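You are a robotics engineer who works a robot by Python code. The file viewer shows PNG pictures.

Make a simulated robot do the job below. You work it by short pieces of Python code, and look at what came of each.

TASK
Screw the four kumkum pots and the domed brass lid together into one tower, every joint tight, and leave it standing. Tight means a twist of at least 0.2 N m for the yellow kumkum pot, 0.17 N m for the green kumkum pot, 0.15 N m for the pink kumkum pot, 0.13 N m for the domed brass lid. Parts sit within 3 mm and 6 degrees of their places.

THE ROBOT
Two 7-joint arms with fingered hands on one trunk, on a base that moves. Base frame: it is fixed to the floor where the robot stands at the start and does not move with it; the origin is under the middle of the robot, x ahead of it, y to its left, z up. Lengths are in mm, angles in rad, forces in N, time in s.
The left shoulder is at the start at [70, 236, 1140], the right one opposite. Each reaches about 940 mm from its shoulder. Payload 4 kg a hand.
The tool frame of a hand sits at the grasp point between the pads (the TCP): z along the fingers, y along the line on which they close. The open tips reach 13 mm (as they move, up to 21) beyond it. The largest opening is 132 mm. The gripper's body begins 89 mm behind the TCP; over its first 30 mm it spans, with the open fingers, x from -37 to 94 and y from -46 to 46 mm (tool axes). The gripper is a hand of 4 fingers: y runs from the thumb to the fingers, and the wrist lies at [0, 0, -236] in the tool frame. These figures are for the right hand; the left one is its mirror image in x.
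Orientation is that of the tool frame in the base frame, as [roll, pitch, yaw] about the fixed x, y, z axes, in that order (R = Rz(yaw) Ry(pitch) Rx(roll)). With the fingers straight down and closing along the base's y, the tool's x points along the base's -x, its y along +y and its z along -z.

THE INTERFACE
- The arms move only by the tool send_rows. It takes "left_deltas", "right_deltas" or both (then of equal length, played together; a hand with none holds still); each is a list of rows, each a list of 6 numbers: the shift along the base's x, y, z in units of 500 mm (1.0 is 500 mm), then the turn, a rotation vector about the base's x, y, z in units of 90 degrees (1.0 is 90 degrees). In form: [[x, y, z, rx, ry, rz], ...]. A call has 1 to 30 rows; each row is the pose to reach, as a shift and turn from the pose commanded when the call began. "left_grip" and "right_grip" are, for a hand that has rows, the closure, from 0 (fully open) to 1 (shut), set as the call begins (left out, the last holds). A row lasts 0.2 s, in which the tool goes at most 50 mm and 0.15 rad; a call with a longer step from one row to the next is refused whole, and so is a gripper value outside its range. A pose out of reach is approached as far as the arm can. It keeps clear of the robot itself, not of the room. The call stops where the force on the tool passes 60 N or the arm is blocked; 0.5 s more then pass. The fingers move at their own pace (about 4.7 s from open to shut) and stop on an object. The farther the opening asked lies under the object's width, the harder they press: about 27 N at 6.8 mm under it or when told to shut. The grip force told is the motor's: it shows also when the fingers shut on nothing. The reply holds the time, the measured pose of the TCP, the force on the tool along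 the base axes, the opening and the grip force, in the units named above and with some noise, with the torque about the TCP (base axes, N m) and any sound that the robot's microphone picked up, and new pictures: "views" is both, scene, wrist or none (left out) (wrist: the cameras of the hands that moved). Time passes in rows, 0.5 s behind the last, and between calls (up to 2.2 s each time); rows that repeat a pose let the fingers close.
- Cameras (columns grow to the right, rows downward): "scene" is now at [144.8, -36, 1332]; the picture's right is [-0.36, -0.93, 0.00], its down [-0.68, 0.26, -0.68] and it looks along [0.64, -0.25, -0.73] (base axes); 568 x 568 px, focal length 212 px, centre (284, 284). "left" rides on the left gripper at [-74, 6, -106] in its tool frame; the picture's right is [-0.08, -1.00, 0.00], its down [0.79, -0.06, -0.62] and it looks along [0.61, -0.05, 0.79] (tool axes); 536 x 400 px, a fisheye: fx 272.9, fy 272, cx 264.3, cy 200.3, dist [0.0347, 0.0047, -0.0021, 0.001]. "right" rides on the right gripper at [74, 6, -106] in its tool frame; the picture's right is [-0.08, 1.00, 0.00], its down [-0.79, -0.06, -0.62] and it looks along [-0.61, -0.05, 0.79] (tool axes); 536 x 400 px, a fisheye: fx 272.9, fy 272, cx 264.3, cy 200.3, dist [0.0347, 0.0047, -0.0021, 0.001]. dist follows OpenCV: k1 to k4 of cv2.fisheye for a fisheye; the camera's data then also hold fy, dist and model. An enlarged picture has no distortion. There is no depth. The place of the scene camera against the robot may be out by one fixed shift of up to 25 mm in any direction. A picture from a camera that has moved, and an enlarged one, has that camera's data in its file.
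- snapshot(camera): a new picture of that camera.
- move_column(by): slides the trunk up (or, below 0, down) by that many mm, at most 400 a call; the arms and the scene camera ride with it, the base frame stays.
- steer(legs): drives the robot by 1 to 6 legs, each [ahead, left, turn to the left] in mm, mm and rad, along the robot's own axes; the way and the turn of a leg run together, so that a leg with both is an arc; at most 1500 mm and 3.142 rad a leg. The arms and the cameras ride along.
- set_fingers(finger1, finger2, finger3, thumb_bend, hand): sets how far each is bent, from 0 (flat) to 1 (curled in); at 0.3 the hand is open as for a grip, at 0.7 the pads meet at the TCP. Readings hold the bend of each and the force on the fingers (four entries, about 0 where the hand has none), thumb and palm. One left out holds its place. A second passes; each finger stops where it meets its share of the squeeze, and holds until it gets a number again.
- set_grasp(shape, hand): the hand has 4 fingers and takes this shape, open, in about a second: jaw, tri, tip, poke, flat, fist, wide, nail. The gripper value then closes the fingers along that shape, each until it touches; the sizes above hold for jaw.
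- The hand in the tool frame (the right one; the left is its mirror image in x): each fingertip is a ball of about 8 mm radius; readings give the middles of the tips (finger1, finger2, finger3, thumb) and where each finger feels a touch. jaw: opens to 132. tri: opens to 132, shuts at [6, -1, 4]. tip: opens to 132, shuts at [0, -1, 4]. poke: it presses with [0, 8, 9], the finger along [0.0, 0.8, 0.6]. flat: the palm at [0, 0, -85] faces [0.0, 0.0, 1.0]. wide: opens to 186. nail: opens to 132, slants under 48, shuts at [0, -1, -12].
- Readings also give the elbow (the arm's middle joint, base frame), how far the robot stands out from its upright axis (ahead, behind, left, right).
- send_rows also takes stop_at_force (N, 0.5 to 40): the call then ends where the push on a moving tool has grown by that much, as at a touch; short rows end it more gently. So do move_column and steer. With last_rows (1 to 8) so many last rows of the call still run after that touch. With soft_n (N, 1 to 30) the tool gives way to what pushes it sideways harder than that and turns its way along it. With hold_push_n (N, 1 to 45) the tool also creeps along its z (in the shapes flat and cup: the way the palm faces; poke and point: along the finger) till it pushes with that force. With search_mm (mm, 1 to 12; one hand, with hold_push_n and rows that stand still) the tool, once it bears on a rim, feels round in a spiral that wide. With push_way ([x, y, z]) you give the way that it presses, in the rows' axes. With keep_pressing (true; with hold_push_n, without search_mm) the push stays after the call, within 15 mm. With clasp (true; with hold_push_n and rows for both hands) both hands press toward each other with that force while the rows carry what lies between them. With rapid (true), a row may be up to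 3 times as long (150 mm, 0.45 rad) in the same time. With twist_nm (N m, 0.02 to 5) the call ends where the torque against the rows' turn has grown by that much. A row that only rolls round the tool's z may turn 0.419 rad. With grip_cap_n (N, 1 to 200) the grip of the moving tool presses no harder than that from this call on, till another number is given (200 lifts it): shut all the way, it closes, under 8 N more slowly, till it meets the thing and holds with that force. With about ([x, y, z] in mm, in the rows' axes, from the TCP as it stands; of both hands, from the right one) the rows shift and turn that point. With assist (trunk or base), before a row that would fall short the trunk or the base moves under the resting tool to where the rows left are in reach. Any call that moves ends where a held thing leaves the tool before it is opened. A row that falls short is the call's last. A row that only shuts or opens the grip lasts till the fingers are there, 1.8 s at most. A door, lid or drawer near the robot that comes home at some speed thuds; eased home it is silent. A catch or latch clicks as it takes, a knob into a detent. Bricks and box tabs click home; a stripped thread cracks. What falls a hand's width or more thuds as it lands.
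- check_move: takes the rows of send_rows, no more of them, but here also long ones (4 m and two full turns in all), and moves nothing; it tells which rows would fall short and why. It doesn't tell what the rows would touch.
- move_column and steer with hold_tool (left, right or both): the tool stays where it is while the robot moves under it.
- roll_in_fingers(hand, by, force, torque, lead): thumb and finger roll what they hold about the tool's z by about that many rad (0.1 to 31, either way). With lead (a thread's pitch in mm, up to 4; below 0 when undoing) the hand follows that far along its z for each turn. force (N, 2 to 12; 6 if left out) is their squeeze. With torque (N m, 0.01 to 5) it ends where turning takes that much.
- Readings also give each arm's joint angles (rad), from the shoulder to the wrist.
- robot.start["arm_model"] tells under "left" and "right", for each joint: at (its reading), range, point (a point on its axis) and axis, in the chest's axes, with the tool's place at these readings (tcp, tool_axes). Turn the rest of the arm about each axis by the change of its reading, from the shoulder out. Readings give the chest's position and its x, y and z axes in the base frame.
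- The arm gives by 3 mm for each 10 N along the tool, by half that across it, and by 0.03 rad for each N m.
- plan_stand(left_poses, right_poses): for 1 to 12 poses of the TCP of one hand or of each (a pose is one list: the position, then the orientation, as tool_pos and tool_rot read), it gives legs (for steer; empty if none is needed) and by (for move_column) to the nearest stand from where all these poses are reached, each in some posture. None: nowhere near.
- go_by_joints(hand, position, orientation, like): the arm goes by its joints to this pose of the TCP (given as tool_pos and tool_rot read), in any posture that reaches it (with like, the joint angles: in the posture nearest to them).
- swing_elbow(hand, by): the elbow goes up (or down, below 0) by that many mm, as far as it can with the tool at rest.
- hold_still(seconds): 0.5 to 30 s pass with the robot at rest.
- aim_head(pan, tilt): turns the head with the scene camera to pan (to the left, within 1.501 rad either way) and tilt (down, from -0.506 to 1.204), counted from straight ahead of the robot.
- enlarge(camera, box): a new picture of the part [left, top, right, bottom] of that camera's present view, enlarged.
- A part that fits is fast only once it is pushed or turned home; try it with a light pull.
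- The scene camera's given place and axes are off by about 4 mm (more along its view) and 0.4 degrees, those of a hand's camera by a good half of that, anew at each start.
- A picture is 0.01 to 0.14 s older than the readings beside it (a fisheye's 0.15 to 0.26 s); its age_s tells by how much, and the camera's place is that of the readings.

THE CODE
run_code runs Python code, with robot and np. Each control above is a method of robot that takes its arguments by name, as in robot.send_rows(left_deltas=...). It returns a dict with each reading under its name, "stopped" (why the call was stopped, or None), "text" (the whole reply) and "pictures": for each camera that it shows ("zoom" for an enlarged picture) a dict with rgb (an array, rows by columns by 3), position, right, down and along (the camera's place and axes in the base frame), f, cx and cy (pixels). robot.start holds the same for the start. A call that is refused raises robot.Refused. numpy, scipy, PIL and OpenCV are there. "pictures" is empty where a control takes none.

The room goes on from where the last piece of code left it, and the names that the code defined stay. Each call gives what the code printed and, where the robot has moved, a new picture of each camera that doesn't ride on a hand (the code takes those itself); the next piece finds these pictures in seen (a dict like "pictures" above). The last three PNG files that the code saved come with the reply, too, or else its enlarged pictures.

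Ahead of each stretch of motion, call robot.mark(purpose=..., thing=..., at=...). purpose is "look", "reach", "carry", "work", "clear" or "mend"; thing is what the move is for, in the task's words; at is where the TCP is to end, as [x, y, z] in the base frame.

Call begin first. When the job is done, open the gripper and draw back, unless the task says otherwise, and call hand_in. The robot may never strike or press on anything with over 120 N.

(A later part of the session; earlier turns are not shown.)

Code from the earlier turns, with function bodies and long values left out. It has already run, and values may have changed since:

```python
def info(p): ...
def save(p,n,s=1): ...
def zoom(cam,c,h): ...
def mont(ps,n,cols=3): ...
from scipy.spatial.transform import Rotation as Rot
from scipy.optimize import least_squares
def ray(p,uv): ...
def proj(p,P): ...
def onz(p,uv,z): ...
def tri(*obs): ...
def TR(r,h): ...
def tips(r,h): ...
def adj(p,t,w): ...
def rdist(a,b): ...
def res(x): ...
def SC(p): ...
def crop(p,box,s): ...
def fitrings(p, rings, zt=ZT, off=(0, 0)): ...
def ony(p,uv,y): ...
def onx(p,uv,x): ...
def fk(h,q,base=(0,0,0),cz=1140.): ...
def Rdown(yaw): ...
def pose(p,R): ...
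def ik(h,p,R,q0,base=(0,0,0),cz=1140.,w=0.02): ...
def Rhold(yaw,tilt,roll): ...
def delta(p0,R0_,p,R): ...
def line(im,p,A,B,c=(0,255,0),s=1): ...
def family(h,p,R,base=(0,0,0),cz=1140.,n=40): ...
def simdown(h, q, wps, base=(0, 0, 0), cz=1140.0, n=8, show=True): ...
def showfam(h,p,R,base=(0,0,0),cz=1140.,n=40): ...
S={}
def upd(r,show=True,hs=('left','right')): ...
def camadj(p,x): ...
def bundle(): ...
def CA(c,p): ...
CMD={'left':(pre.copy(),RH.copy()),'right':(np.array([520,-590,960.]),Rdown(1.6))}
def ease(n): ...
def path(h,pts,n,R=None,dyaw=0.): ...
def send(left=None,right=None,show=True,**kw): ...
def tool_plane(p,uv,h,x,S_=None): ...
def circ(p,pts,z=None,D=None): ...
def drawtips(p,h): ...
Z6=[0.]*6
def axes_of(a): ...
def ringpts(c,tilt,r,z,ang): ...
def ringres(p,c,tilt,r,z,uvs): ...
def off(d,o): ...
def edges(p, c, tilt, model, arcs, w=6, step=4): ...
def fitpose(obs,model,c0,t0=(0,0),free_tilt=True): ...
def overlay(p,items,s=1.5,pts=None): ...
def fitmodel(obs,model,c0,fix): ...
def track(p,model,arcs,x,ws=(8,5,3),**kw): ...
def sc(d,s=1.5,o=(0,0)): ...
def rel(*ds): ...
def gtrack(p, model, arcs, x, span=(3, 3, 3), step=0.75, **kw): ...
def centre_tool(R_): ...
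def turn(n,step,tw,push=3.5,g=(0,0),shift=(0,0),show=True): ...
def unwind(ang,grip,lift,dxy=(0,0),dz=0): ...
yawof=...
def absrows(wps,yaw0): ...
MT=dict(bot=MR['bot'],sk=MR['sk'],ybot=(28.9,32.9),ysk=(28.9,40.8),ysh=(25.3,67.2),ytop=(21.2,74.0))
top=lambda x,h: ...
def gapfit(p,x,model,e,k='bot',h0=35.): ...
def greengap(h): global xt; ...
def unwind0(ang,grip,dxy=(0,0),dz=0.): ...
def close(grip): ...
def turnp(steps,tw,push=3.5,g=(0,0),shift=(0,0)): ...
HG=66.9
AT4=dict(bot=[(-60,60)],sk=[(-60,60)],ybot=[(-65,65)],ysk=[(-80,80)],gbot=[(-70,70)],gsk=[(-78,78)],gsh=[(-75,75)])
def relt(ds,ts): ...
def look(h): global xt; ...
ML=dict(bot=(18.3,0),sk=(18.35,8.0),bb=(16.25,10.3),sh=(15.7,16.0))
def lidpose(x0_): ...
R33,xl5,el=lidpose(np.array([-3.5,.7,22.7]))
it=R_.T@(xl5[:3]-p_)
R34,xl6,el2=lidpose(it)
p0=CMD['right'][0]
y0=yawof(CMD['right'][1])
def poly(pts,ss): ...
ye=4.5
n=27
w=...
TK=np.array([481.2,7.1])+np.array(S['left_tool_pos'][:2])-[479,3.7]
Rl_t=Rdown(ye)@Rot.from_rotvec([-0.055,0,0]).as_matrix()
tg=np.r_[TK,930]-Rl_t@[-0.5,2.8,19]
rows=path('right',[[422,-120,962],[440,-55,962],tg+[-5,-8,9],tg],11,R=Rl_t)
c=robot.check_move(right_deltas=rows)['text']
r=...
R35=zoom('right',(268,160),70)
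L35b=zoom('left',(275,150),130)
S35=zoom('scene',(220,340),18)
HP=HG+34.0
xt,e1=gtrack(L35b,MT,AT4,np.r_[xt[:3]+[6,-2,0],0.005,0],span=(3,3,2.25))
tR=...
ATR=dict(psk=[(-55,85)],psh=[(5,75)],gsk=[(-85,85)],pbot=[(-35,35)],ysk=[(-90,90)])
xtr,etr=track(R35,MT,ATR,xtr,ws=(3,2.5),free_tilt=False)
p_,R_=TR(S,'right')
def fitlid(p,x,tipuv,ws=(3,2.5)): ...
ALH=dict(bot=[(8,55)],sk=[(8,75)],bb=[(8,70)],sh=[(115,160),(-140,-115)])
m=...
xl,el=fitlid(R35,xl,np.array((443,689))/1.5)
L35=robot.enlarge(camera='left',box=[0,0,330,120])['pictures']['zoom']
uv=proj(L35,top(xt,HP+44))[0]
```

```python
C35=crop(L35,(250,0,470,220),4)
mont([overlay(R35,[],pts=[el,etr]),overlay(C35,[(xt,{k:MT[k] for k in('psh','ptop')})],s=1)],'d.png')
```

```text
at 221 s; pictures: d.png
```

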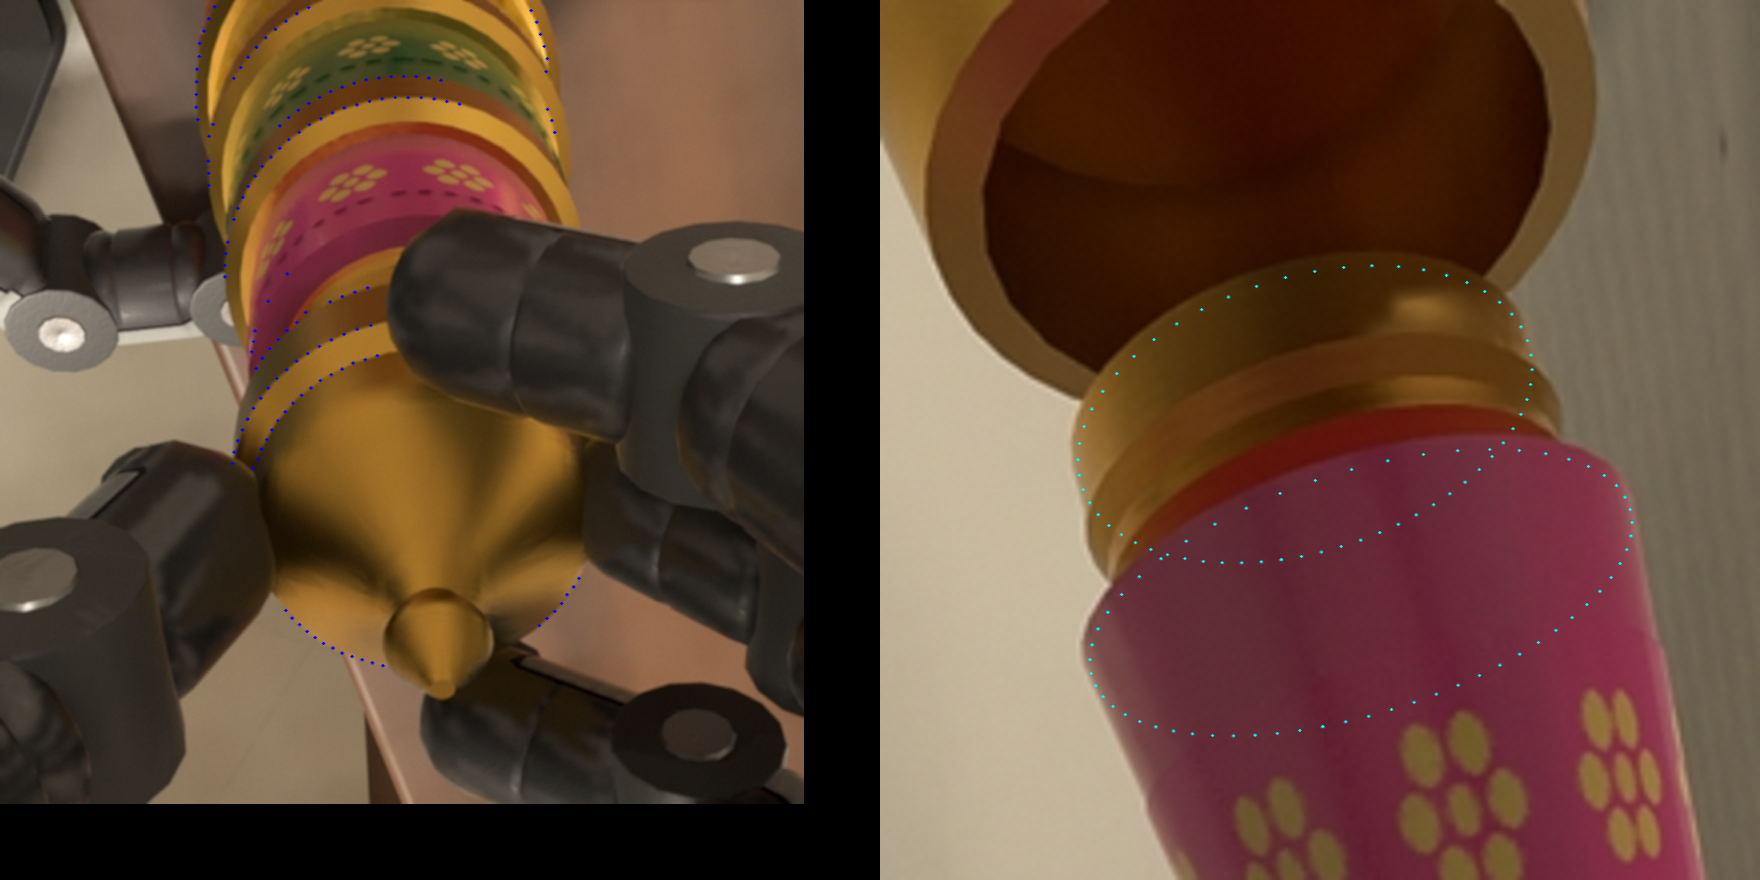

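```python
lL=sc(dict(bot=[(1010,5),(950,90),(925,200),(945,290),(1000,355),(1075,398),(1510,285),(1570,200),(1596,100),(1585,10)]),1,(880,0))
pL_=sc(dict(psh=[(1082,640),(1115,578),(1200,515),(1320,463),(1460,435),(1560,438),(1615,467),(1632,505)]),1,(880,0))
a,m=fitpose([(C35,lL)],ML,[491,2,927],free_tilt=False);b,m2=fitpose([(C35,pL_)],dict(psh=(18.35,0)),[491,2,912],free_tilt=False);print(a,m,b,m2,b[:3]-a[:3])
tR['psk']=np.vstack([tR['psk'],np.array([(576,222)])/1.5]);tR['ysk']=np.array([(198,75),(212,5),(557,60),(545,5)])/1.5;tR['gsk']=np.array([(210,150),(250,55),(320,5),(475,5),(543,70),(570,150)])/1.5
xtr,m=fitpose([(R35,tR)],MT,[486,2,777],xt[3:]);print('tower R',xtr,m)
ATR=dict(psk=[(-65,85)],psh=[(5,75)],gsk=[(-85,85)],pbot=[(-35,35)],ysk=[(-90,90)])
xtr,etr=track(R35,MT,ATR,xtr,ws=(4,3,2.5));print('R offset',top(xtr,HP+40.6)-xl[:3])
mont([overlay(R35,[],pts=[etr])],'e.png')
```

```text
[488.877   1.195 924.701   0.      0.   ] 0.108 [490.986   2.284 912.646   0.      0.   ] 0.05 [  2.109   1.088 -12.056]
tower R [488.243   1.333 778.281  -0.006   0.004] 0.249
[487.959   1.772 779.813  -0.001   0.005] 0.029
R offset [ 1.723  1.113 -5.274]
at 221 s; pictures: e.png
```

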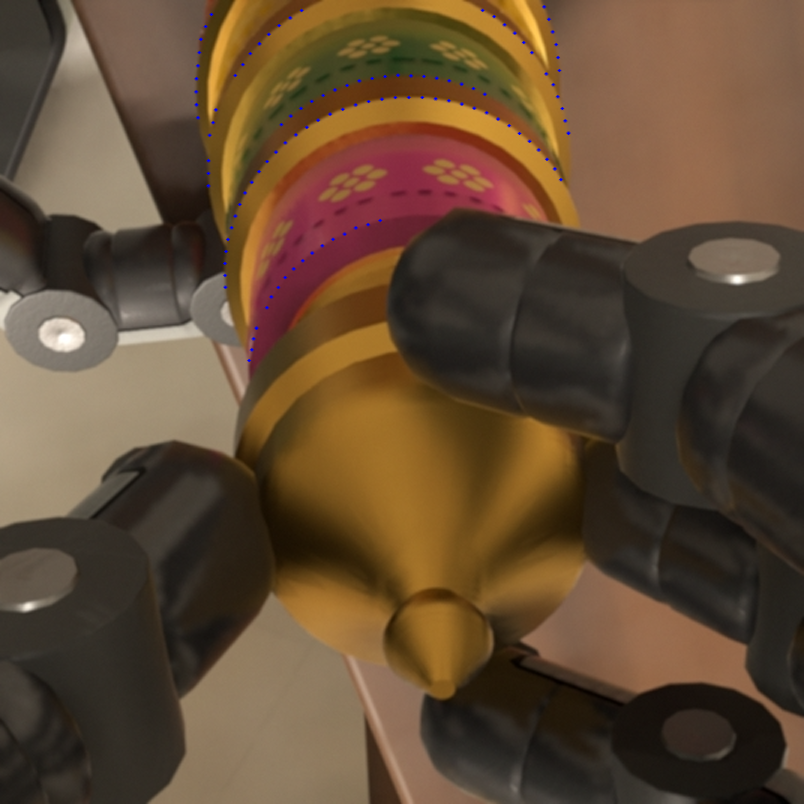

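```python
robot.mark(purpose='carry',thing='domed brass lid',at=[484,7,941])
r=send(right=rel(*[(1.9,1.1,-z) for z in (1.5,3.5,5,6.5,8,9.5,11,12.5)]),stop_at_force=2.5)
print(S['right_fingertips'],S['right_touch'])
def looklid(name):
    Lz=robot.enlarge(camera='left',box=[0,0,330,120])['pictures']['zoom'];C=crop(Lz,(250,0,470,220),3.6)
    Rz=zoom('right',(268,160),70);mont([C,overlay(Rz,[])],name);return C,Rz
C36,R36=looklid('f.png')
```

```text
t 222.8 stopped stopped in row 7 (right hand): the force on the tool changed by as much as was asked; the commanded pose now lies on the row's line, as far along as the tool got ["right joints allow a turn about the tool's z of: [5.76, -0.349]", "stopped in row 7 (right hand): the force on the tool changed by as much as was asked; the commanded pose now lies on the row's line, as far along as the tool got"] base [22.1, -1.4, 0.002] cz [26.7, -2.9, 1240.3]
  left [485.8, 1.9, 804.6] [1.941, 1.258, 1.393] F [1.5, 0.3, -1.6] M [-0.02, 0.04, -0.01] gap 125.3 13.0 
    q [0.201, 0.635, -1.452, 1.857, 0.846, -0.115, 1.7] elb [159.5, 415.0, 951.4] ff [0.0, 0.0, 13.0, 0.0, 12.6, 0.0]
  right [484.2, 7.7, 941.9] [3.093, 0.0, 1.356] F [0.6, 0.0, 0.5] M [0.01, 0.03, -0.02] gap 18.9 13.1 
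    q [2.021, 0.096, -2.042, 1.862, -1.063, 0.265, -2.761] elb [414.0, -243.7, 1377.2] ff [0.1, 9.7, 0.0, 0.1, 11.0, 0.0]
[[23.0, 8.8, 1.6], [0.5, 23.7, 6.4], [-22.1, 8.8, 2.0], [0.7, -19.8, 4.1]] [None, [0.5, 19.1, 7.1], None, [1.2, -12.8, 4.3]]
at 223 s; pictures: scene, f.png
```

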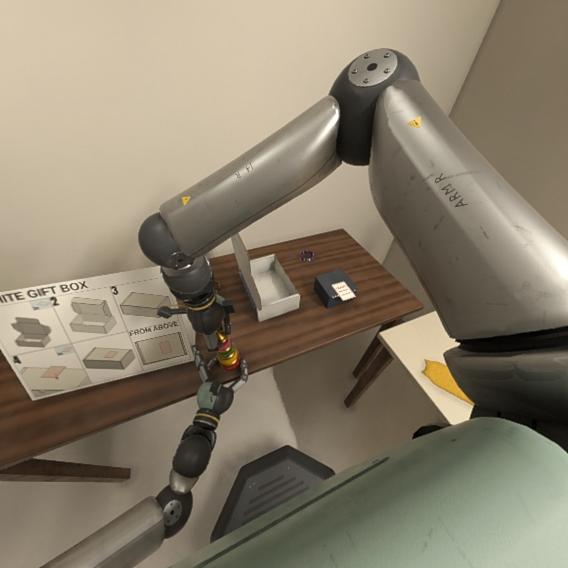

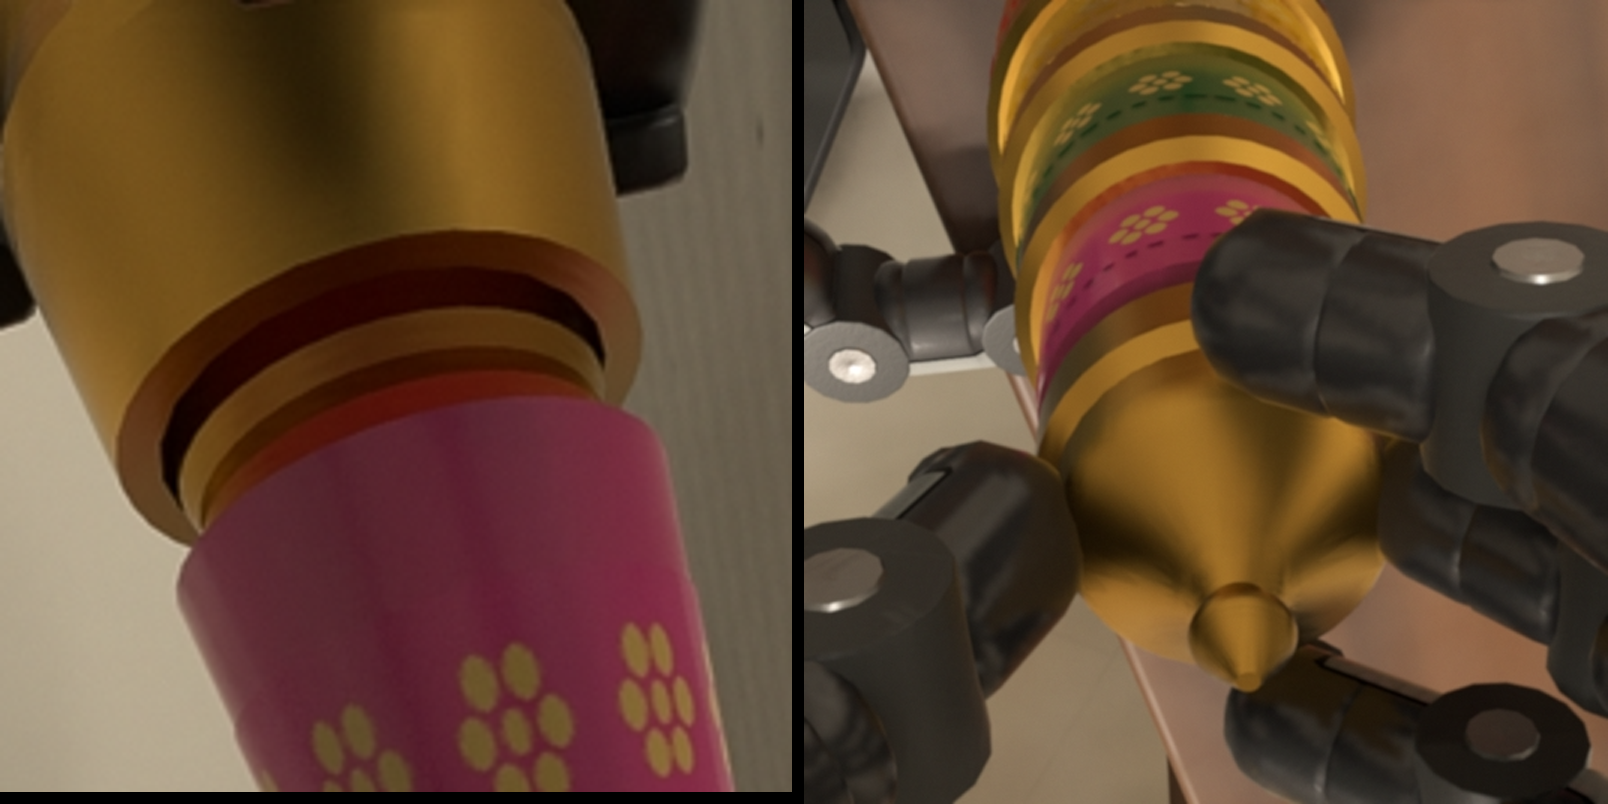

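```python
robot.mark(purpose='work',thing='domed brass lid',at=[486,6,935])
ya=yawof(TR(S,'right')[1])
try: r=turnp([.315]*18,0.12,push=3,g=(0,3.3))
except robot.Refused as e:
    print(e);r=turnp([.147]*30,0.12,push=3,g=(0,3.3))
tot=(ya-yawof(TR(S,'right')[1]))%(2*np.pi);print(tot,S['right_fingertips'],S['right_touch'])
C37,R37=looklid('g.png')
```

```text
t 226.9 stopped None ["right joints allow a turn about the tool's z of: [0.175, -6.109]"] base [22.1, -1.4, 0.002] cz [26.6, -3.0, 1240.4]
  left [485.8, 1.8, 804.6] [1.941, 1.258, 1.391] F [0.6, 1.1, -0.5] M [-0.01, -0.03, -0.04] gap 125.2 12.8 
    q [0.202, 0.637, -1.452, 1.857, 0.846, -0.115, 1.7] elb [159.5, 415.0, 951.4] ff [0.0, 0.0, 13.8, 0.1, 12.4, 0.0]
  right [484.9, 5.0, 938.3] [3.087, 0.002, 1.969] F [-2.2, -0.4, 2.6] M [-0.04, 0.13, 0.0] gap 18.9 12.4 
    q [1.672, 0.215, -1.641, 1.815, -1.482, 0.031, 2.773] elb [437.9, -283.3, 1272.4] ff [0.0, 9.8, 0.1, 0.1, 13.0, 0.0]
turned 5.67
5.670076013345808 [[23.0, 8.8, 1.6], [0.5, 23.7, 6.4], [-22.1, 8.8, 2.0], [0.7, -19.8, 4.1]] [None, [-0.2, 18.5, 6.6], None, [0.7, -13.3, 5.5]]
at 227 s; pictures: scene, g.png
```

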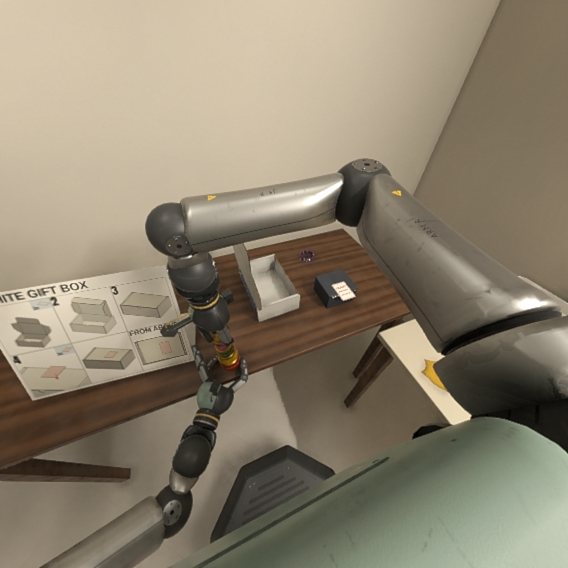

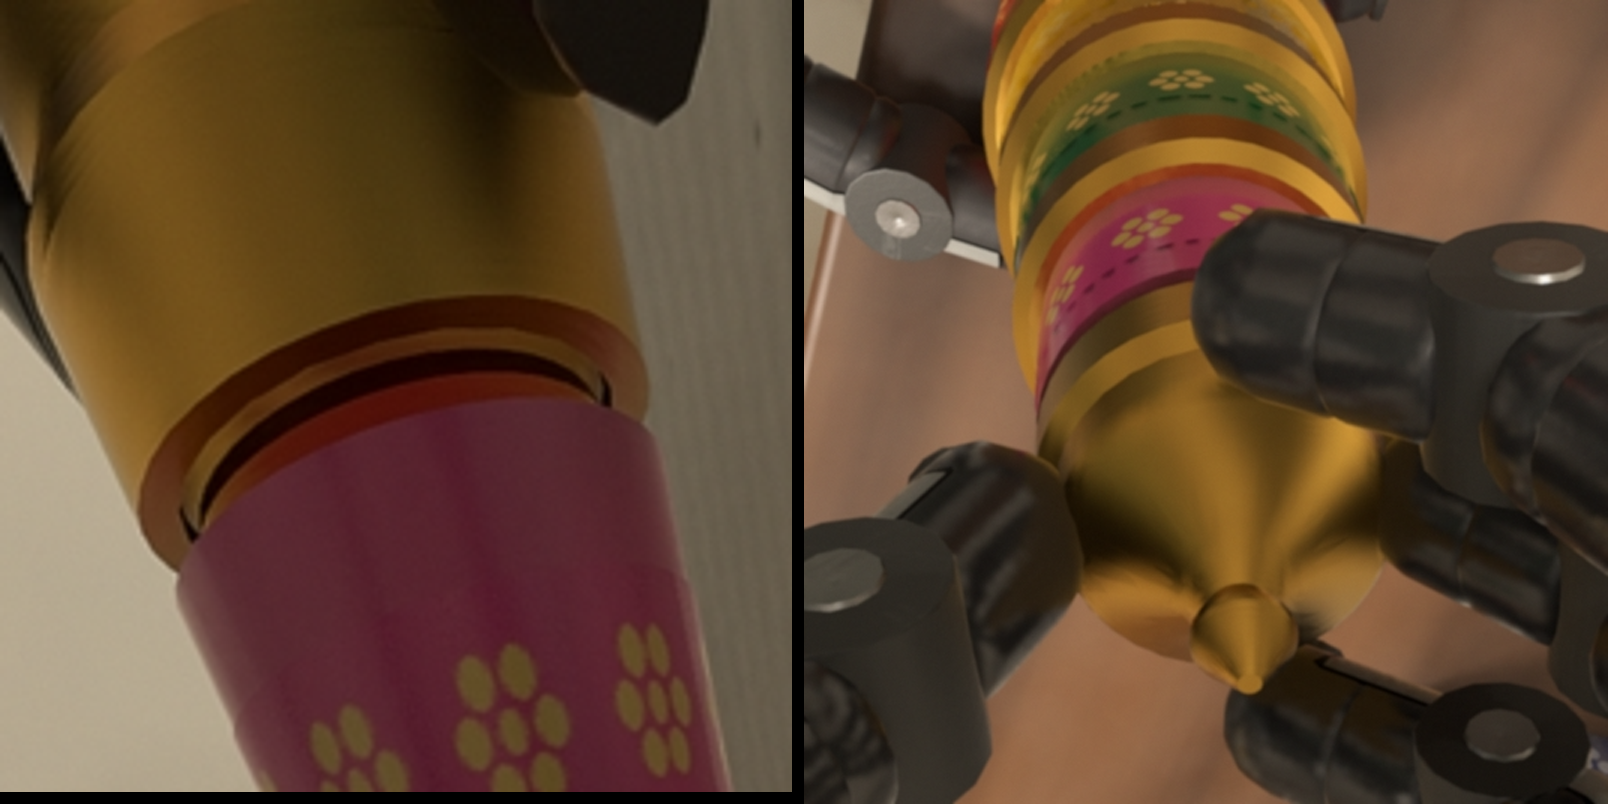

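```python
r=unwind0(5.75,0.63,dxy=(-1.1,2.2),dz=-2)
assert not r['stopped']
p0=CMD['right'][0]-[0,0,2];y0=yawof(CMD['right'][1])
r=send(right=absrows([(*p0,y0)]*4,y0),right_grip=0.9);print(S['right_touch']);g=centre_tool(18.0);print(g)
assert S['right_gripper_force']>7
r=turnp([.32]*18,0.12,push=3,g=(0,min(3,g[1]+.5)))
print(S['right_fingertips'],S['right_touch'])
C38,R38=looklid('h.png')
```

```text
t 232.4 stopped None ["right joints allow a turn about the tool's z of: [5.934, -0.349]"] base [22.1, -1.4, 0.002] cz [26.7, -2.8, 1240.2]
  left [485.7, 1.9, 804.5] [1.94, 1.258, 1.392] F [0.7, 0.8, -0.2] M [0.05, -0.02, -0.04] gap 125.2 12.9 
    q [0.201, 0.635, -1.452, 1.857, 0.846, -0.115, 1.698] elb [160.0, 410.5, 947.6] ff [0.1, 0.0, 12.8, 0.0, 13.0, 0.0]
  right [483.0, 7.1, 938.5] [3.089, 0.0, 1.434] F [0.0, 0.3, -0.2] M [0.01, 0.03, 0.02] gap 49.3 0.1 
    q [2.257, -0.061, -2.335, 1.909, -0.649, 0.372, -2.684] elb [376.1, -192.1, 1441.4] ff [0.0, 0.1, 0.0, 0.0, 0.0, 0.0]
t 233.7 stopped None ["right joints allow a turn about the tool's z of: [5.934, -0.349]"] base [22.1, -1.4, 0.002] cz [26.6, -2.9, 1240.2]
  left [485.7, 1.9, 804.5] [1.94, 1.258, 1.392] F [1.2, -0.2, 0.3] M [0.03, 0.01, -0.01] gap 125.2 12.9 
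    q [0.201, 0.635, -1.452, 1.857, 0.846, -0.115, 1.698] elb [160.0, 410.5, 947.6] ff [0.1, 0.1, 13.0, 0.0, 12.9, 0.0]
  right [484.0, 7.7, 934.2] [-3.14, -0.004, 1.437] F [-0.1, -0.1, 1.8] M [-0.01, -0.01, -0.02] gap 28.4 4.8 
    q [2.236, -0.047, -2.344, 1.874, -0.635, 0.428, -2.716] elb [381.4, -199.6, 1433.7] ff [0.0, 6.2, 0.0, 0.1, 6.3, 0.0]
[None, [-0.3, 21.4, 8.6], None, [-0.5, -13.8, 6.2]]
[ 0.095  3.797 17.624]
Traceback (most recent call last):
  File "code85", line 6, in <module>
    assert S['right_gripper_force']>7
           ^^^^^^^^^^^^^^^^^^^^^^^^^^
AssertionError
at 234 s; pictures: scene
```

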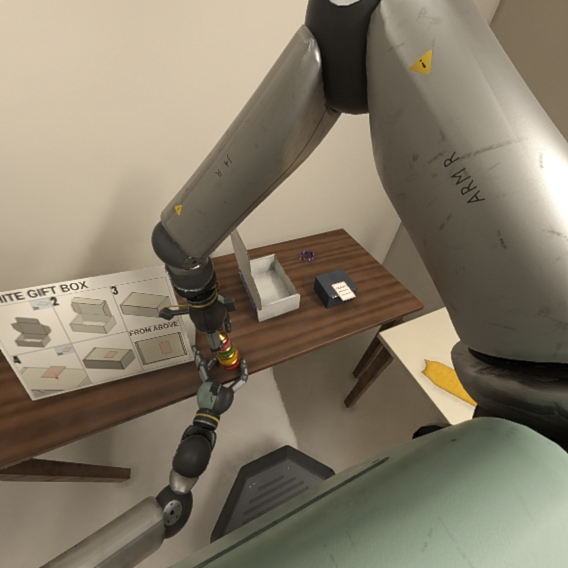

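```python
C38,R38=looklid('h.png');p_,R_=TR(S,'right');print(S['right_fingertips'])
ALH=dict(bot=[(-10,55)],sk=[(-10,70)],bb=[(-10,65)],sh=[(115,165),(-150,-115)])
x,e=gtrack(R38,ML,ALH,np.r_[p_+R_@[-3.3,3.5,18.5],0,0],span=(2.25,2.25,3.75),free_tilt=False);print(R_.T@(x[:3]-p_))
```

```text
[[22.3, 16.3, 3.4], [0.0, 27.0, 4.7], [-22.8, 15.9, 4.3], [-0.1, -19.7, 2.1]]
[487.048   3.426 915.588   0.      0.   ] 0.065
[-3.903  3.62  18.591]
at 234 s; pictures: h.png
```

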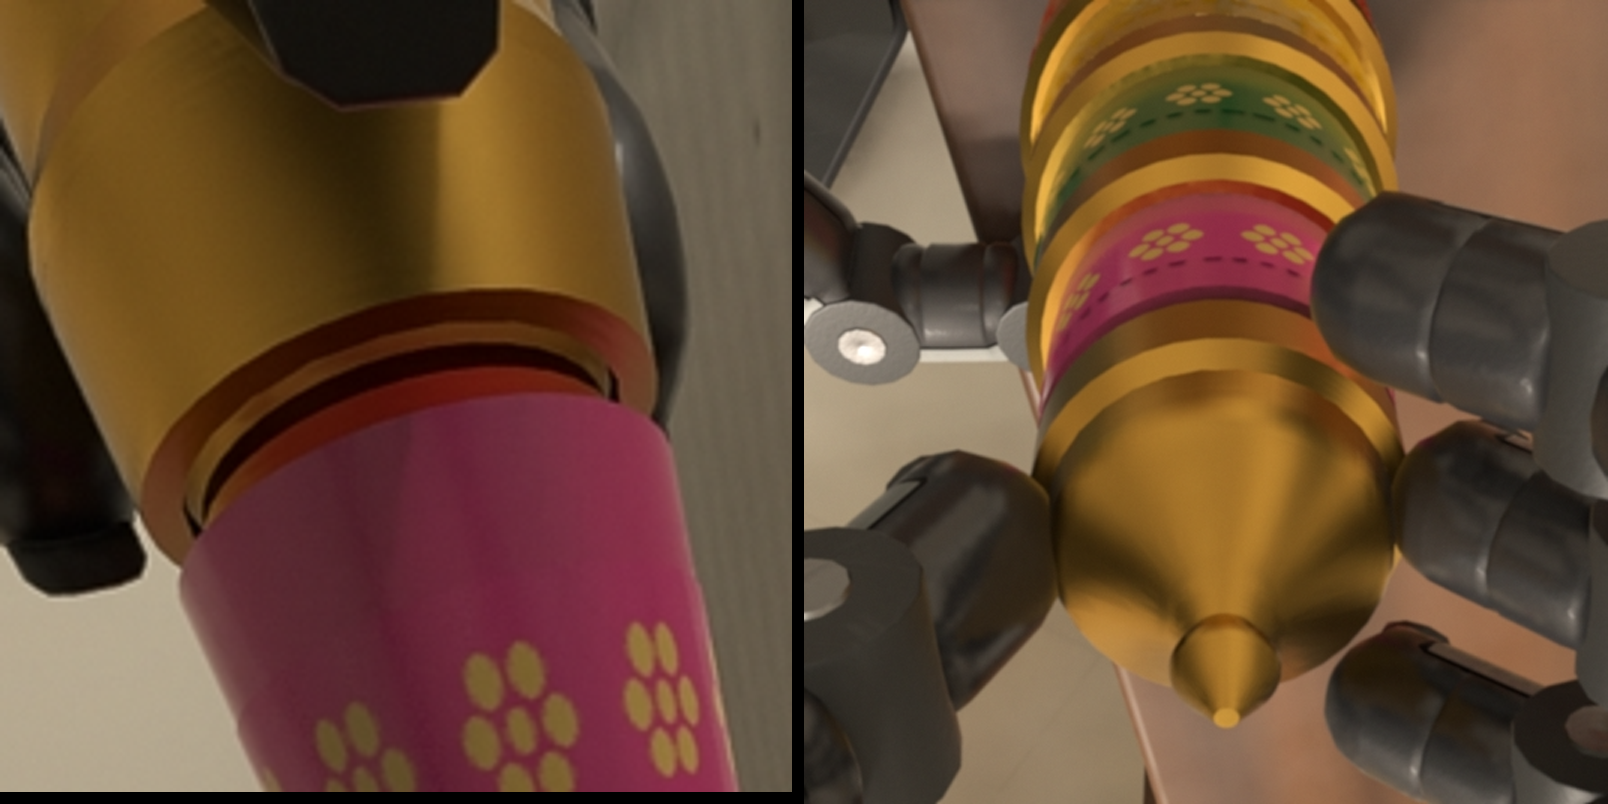

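```python
r=turnp([.32]*18,0.12,push=3,g=(0,3.3),shift=(-0.4,0.3))
print(S['right_fingertips'],S['right_touch'])
C39,R39=looklid('i.png');p_,R_=TR(S,'right')
x,e=gtrack(R39,ML,ALH,np.r_[p_+R_@[-3.3,3.5,18.5],0,0],span=(2.25,2.25,3.75),free_tilt=False);print(R_.T@(x[:3]-p_))
xt,e1=gtrack(zoom('left',(275,150),130),MT,AT4,xt,span=(2.25,2.25,2.25))
```

```text
t 237.8 stopped None ["right joints allow a turn about the tool's z of: [0.175, -6.109]"] base [22.1, -1.4, 0.002] cz [26.7, -3.0, 1240.2]
  left [485.6, 1.7, 804.4] [1.939, 1.255, 1.388] F [0.0, 0.4, 0.8] M [0.04, -0.02, -0.03] gap 125.2 13.0 
    q [0.202, 0.637, -1.452, 1.857, 0.846, -0.115, 1.698] elb [157.1, 414.9, 949.7] ff [0.1, 0.0, 13.2, 0.0, 13.0, 0.0]
  right [484.4, 5.2, 933.8] [-3.136, -0.004, 1.956] F [0.0, 0.2, 2.6] M [-0.03, 0.01, 0.03] gap 26.2 5.6 
    q [1.672, 0.192, -1.658, 1.754, -1.484, 0.089, 2.745] elb [440.2, -273.6, 1270.8] ff [0.0, 3.5, 0.0, 0.0, 4.4, 0.0]
turned 5.764
[[23.1, 17.2, 4.5], [-1.0, 24.7, 6.2], [-22.8, 18.0, 5.0], [0.1, -22.0, 2.1]] [None, [0.1, 20.0, 8.7], None, [-0.5, -15.6, 7.3]]
[488.415   3.545 914.902   0.      0.   ] 0.089
[-3.118  3.204 18.868]
[490.269   1.702 777.004   0.005   0.005] 0.061
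at 238 s; pictures: scene, i.png
```

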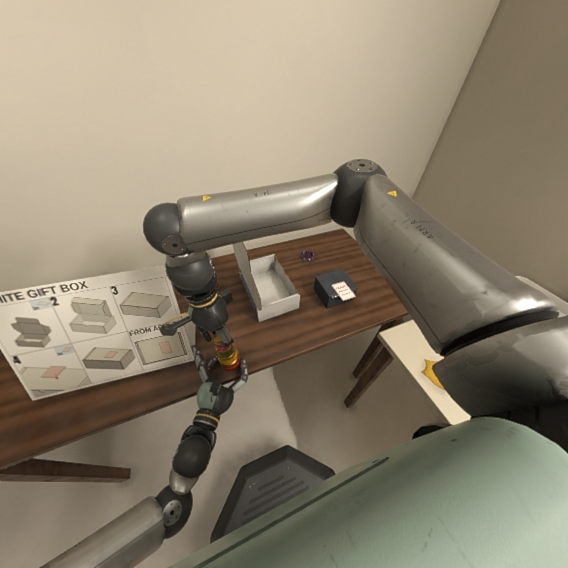

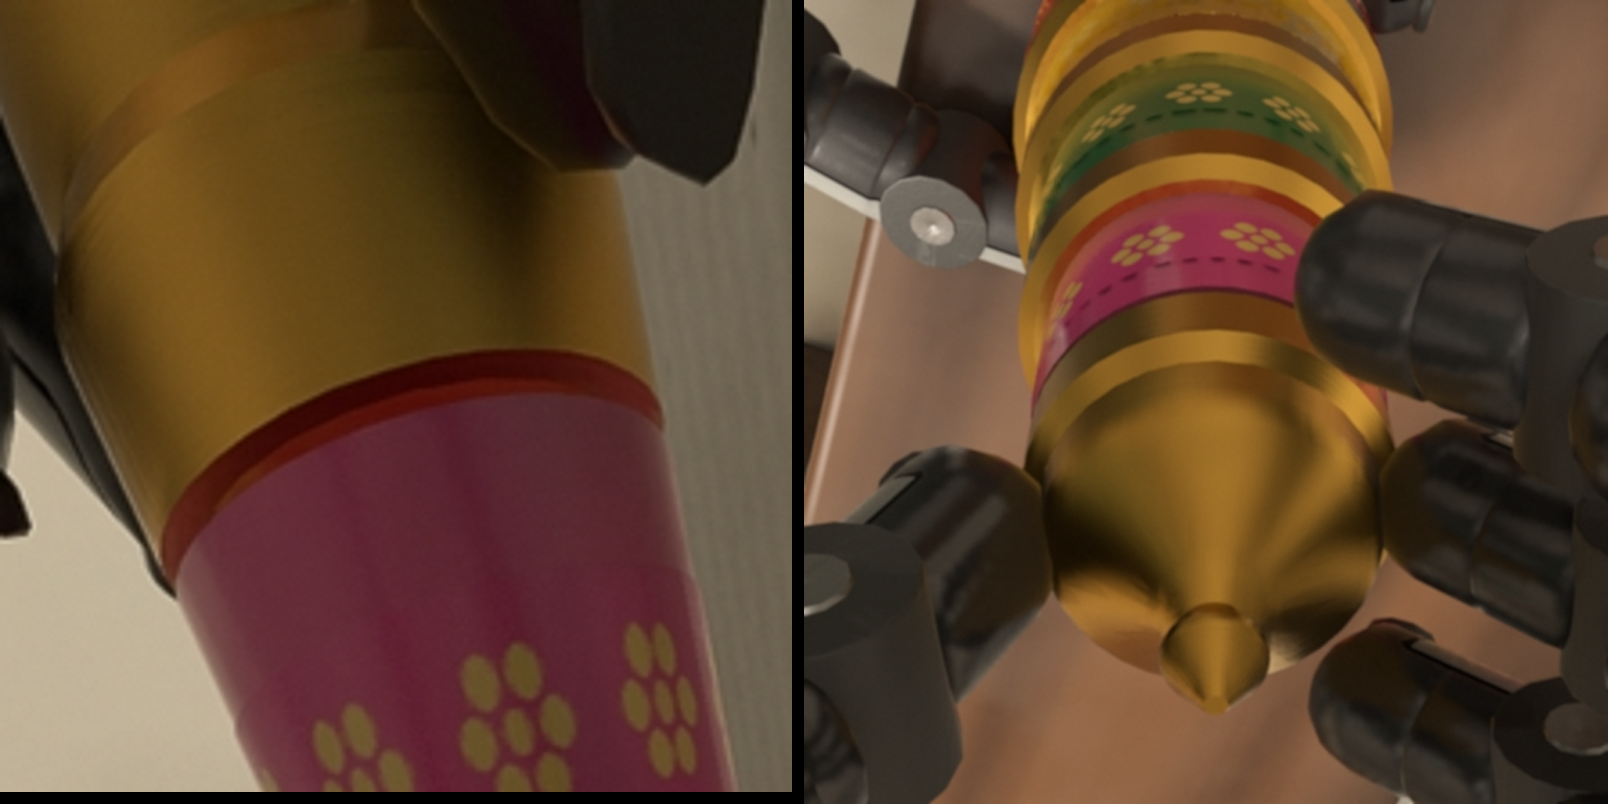

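```python
r=unwind0(5.15,0.63,dxy=(0.9,2.6),dz=-3.5)
assert not r['stopped']
r=send(right=[Z6],right_grip=0.95,grip_cap_n=15);print(S['right_fingertips'],S['right_touch']);g=centre_tool(18.3);print(g)
C40,R40=looklid('j.png');p_,R_=TR(S,'right')
x,e=gtrack(R40,ML,ALH,np.r_[p_+R_@[-3.3,3.5,15.5],0,0],span=(2.25,2.25,3.75),free_tilt=False);print(R_.T@(x[:3]-p_))
```

```text
t 242.5 stopped None ["right joints allow a turn about the tool's z of: [5.411, -1.047]"] base [22.1, -1.4, 0.002] cz [26.7, -2.8, 1240.1]
  left [485.6, 1.9, 804.5] [1.94, 1.257, 1.391] F [0.4, -1.1, 0.0] M [0.03, -0.02, -0.03] gap 125.2 12.7 
    q [0.201, 0.637, -1.452, 1.857, 0.846, -0.115, 1.698] elb [157.9, 416.0, 946.4] ff [0.0, 0.1, 12.7, 0.1, 13.3, 0.0]
  right [485.1, 8.1, 931.4] [-3.14, -0.001, 0.832] F [-0.2, -0.7, -0.2] M [0.03, 0.0, 0.01] gap 48.3 0.1 
    q [2.178, -0.016, -2.288, 1.857, -0.728, 0.403, -2.152] elb [390.5, -209.2, 1418.9] ff [0.1, 0.1, 0.0, 0.0, 0.0, 0.0]
t 244.0 stopped None ["right joints allow a turn about the tool's z of: [5.411, -1.047]"] base [22.1, -1.4, 0.002] cz [26.7, -2.8, 1240.1]
  left [485.6, 1.9, 804.4] [1.94, 1.257, 1.391] F [-0.7, -0.4, 0.9] M [0.02, -0.02, -0.02] gap 125.2 12.6 
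    q [0.201, 0.635, -1.452, 1.857, 0.846, -0.115, 1.698] elb [157.9, 416.0, 946.4] ff [0.0, 0.1, 12.8, 0.0, 13.1, 0.0]
  right [485.0, 8.3, 931.5] [-3.139, 0.0, 0.828] F [-0.8, 0.2, 0.6] M [0.01, -0.03, 0.03] gap 25.3 15.2 
    q [2.178, -0.016, -2.286, 1.855, -0.728, 0.403, -2.149] elb [391.4, -210.9, 1421.5] ff [0.1, 9.3, 1.9, 0.0, 11.0, 0.0]
[[22.6, 11.1, 3.0], [-0.3, 26.0, 5.6], [-23.0, 13.6, 3.9], [-0.9, -22.5, 3.7]] [None, [-1.4, 21.6, 5.8], [-18.4, 11.1, 5.7], [0.1, -15.2, 5.3]]
[-1.725  3.16  18.45 ]
[485.875   2.947 915.204   0.      0.   ] 0.082
[-3.351  4.307 16.285]
at 244 s; pictures: scene, j.png
```

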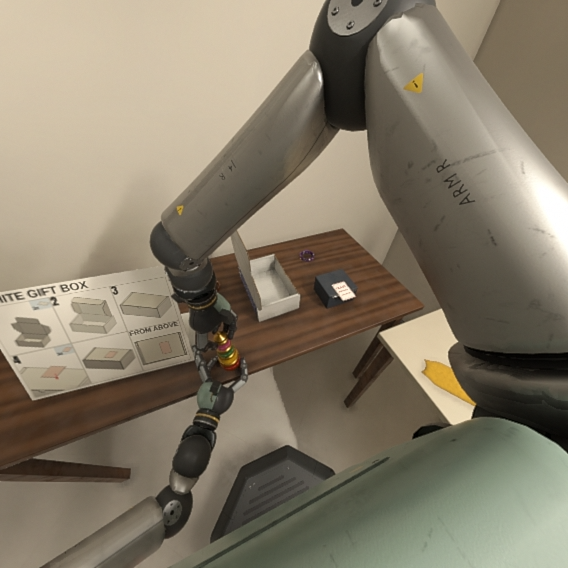

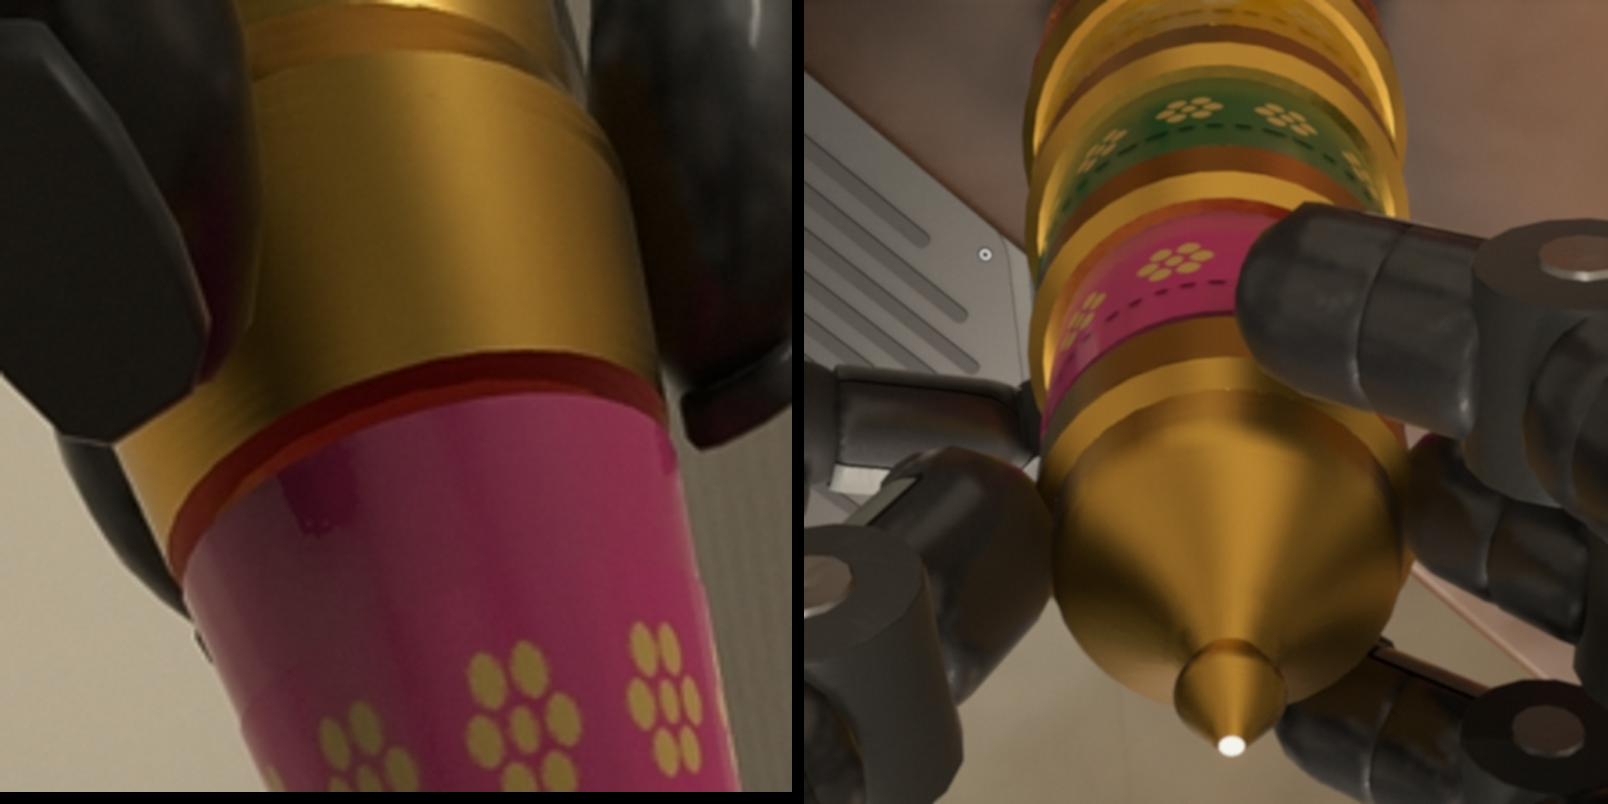

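```python
ya=yawof(TR(S,'right')[1]);gg=(-0.5,3.0)
r=turnp([.32]*9+[.24,.16]+[.08]*19,0.14,push=2.5,g=gg,shift=(-0.5,0))
a=(ya-yawof(TR(S,'right')[1]))%(2*np.pi)
if r['stopped'] and a>3.8: r=turnp([.03]*9,0.2,push=2.5,g=gg)
print(S['right_fingertips'],S['right_touch'])
C41,R41=looklid('k.png')
xt,e1=gtrack(zoom('left',(275,150),130),MT,AT4,xt,span=(2.25,2.25,2.25))
```

```text
t 249.9 stopped stopped in row 24 (right hand): the torque grew by the amount asked; the commanded pose is now the measured one ["right joints allow a turn about the tool's z of: [1.047, -5.236]", 'stopped in row 24 (right hand): the torque grew by the amount asked; the commanded pose is now the measured one'] base [22.1, -1.4, 0.002] cz [27.0, -2.9, 1240.1]
  left [485.2, 1.8, 804.4] [1.937, 1.254, 1.381] F [-0.2, -0.2, 0.1] M [0.04, -0.04, -0.15] gap 125.2 13.8 
    q [0.204, 0.642, -1.454, 1.859, 0.84, -0.112, 1.702] elb [158.4, 413.9, 951.3] ff [0.0, 0.1, 13.1, 0.1, 12.9, 0.0]
  right [486.2, 2.7, 928.9] [-3.137, -0.004, 2.855] F [-0.5, -0.5, 1.6] M [-0.02, 0.0, 0.1] gap 24.8 14.9 
    q [1.717, 0.192, -1.73, 1.77, -1.415, 0.119, 1.864] elb [438.2, -275.4, 1285.4] ff [1.0, 10.4, 1.4, 0.0, 11.9, 0.1]
turned 4.256
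t 253.8 stopped None ["right joints allow a turn about the tool's z of: [0.873, -5.411]"] base [22.1, -1.4, 0.002] cz [26.8, -2.9, 1240.1]
  left [485.3, 0.8, 806.0] [1.935, 1.254, 1.379] F [0.7, -1.1, -0.2] M [0.03, -0.05, -0.18] gap 125.2 13.1 
    q [0.206, 0.641, -1.454, 1.857, 0.838, -0.112, 1.702] elb [159.7, 414.0, 948.4] ff [0.1, 0.0, 13.7, 0.0, 13.2, 0.0]
  right [482.9, 3.6, 929.4] [-3.131, -0.008, 2.586] F [-0.5, -0.3, 2.6] M [-0.04, 0.02, 0.17] gap 25.0 14.9 
    q [1.693, 0.192, -1.703, 1.758, -1.445, 0.106, 2.121] elb [437.3, -277.9, 1277.7] ff [0.0, 11.7, 3.4, 0.0, 13.1, 0.0]
turned 0.269
[[23.1, 10.4, 2.3], [-0.4, 26.1, 5.5], [-23.6, 14.9, 3.7], [-0.9, -22.5, 3.7]] [None, [-1.1, 21.1, 5.5], [-17.9, 11.3, 3.9], [-1.1, -16.7, 4.0]]
[490.244   1.11  778.095   0.012  -0.008] 0.057
at 254 s; pictures: scene, k.png
```

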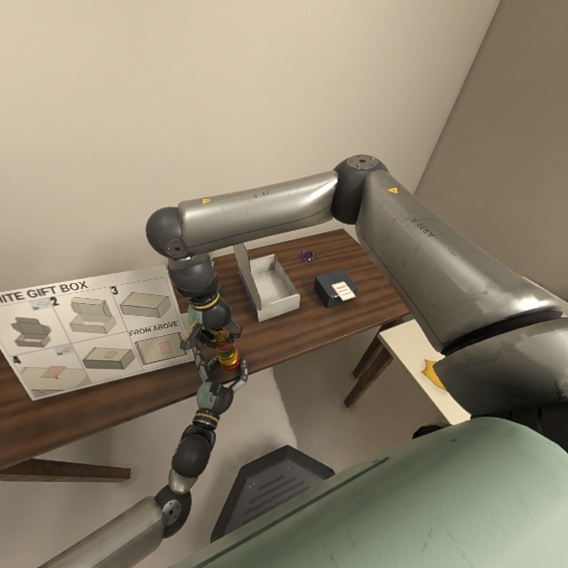

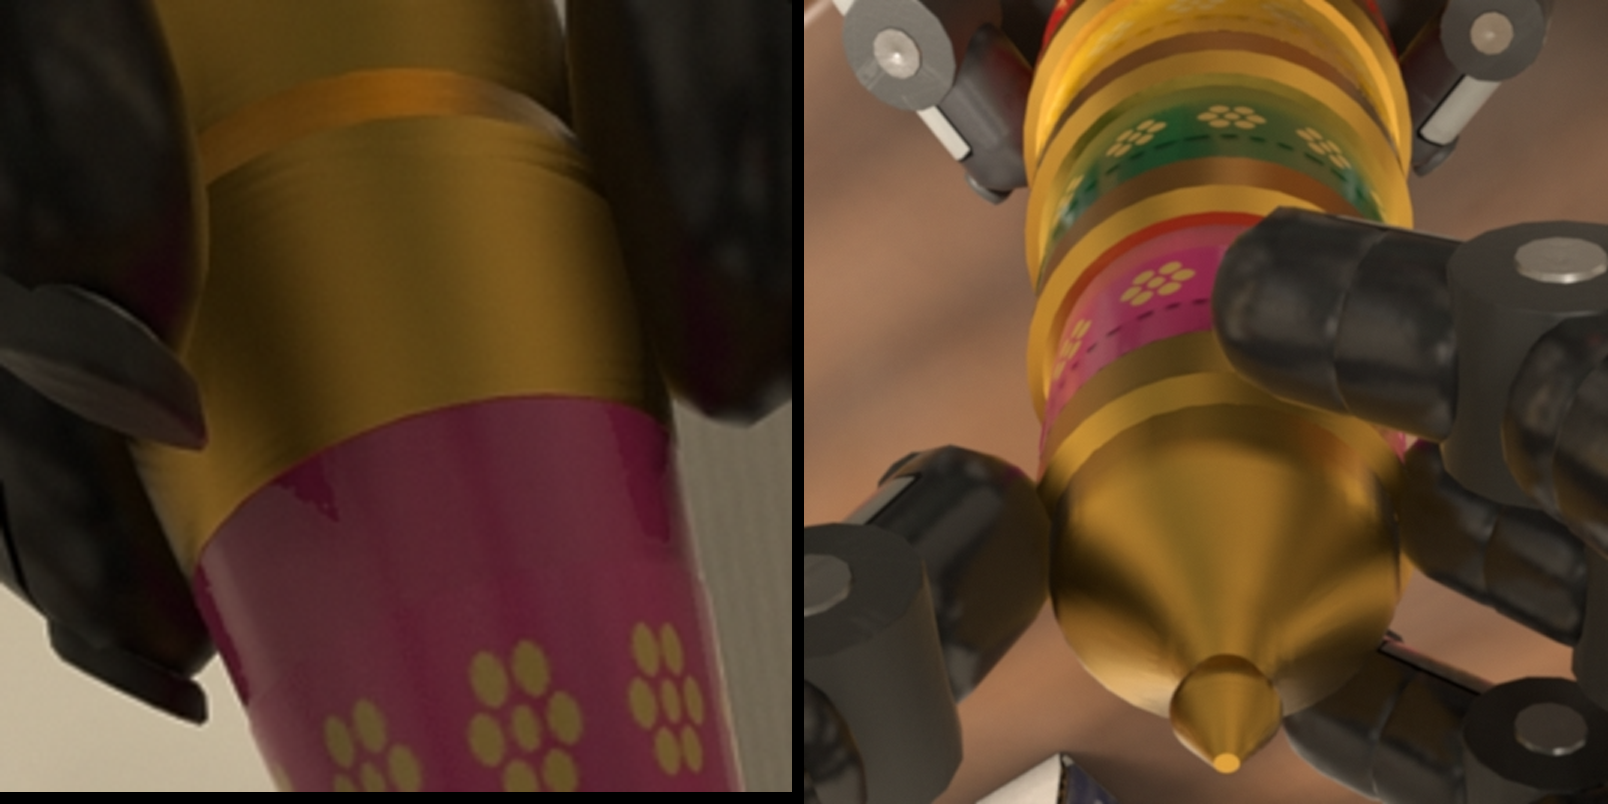

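```python
ab=TR(S,'right')[1]@[-0.8,2.4,0]
r=send(right=rel(*[(0,0.5,0,-a) for a in (0.01,0.03,0.06,0.09,0.12,0.15)]),about=[float(v) for v in ab],hold_push_n=2.5,twist_nm=0.1,right_grip=0.95,grip_cap_n=22)
print(S['right_fingertips'],S['right_touch'],[k for k in r if 'sound' in k])
C42,R42=looklid('l.png')
```

```text
t 255.3 stopped None ["right joints allow a turn about the tool's z of: [0.698, -5.585]"] base [22.1, -1.4, 0.002] cz [26.7, -3.0, 1240.1]
  left [485.1, 1.0, 805.8] [1.937, 1.254, 1.379] F [-0.2, 0.1, 0.3] M [0.04, -0.07, -0.24] gap 125.1 13.8 
    q [0.206, 0.642, -1.454, 1.859, 0.838, -0.112, 1.703] elb [157.3, 417.6, 949.2] ff [0.0, 0.0, 14.1, 0.1, 12.7, 0.1]
  right [483.4, 3.5, 928.5] [-3.132, -0.005, 2.438] F [0.2, -1.1, 2.3] M [-0.06, 0.07, 0.25] gap 24.7 22.0 
    q [1.681, 0.192, -1.689, 1.758, -1.459, 0.096, 2.265] elb [439.6, -274.0, 1273.2] ff [3.4, 14.4, 3.7, 0.1, 18.6, 0.0]
[[23.2, 8.3, 1.3], [-0.4, 26.1, 5.5], [-23.0, 13.0, 3.3], [-0.9, -22.5, 3.7]] [[18.4, 6.9, 4.2], [0.1, 21.4, 5.1], [-17.6, 9.4, 4.5], [-0.3, -15.0, 4.5]] []
at 255 s; pictures: scene, l.png
```

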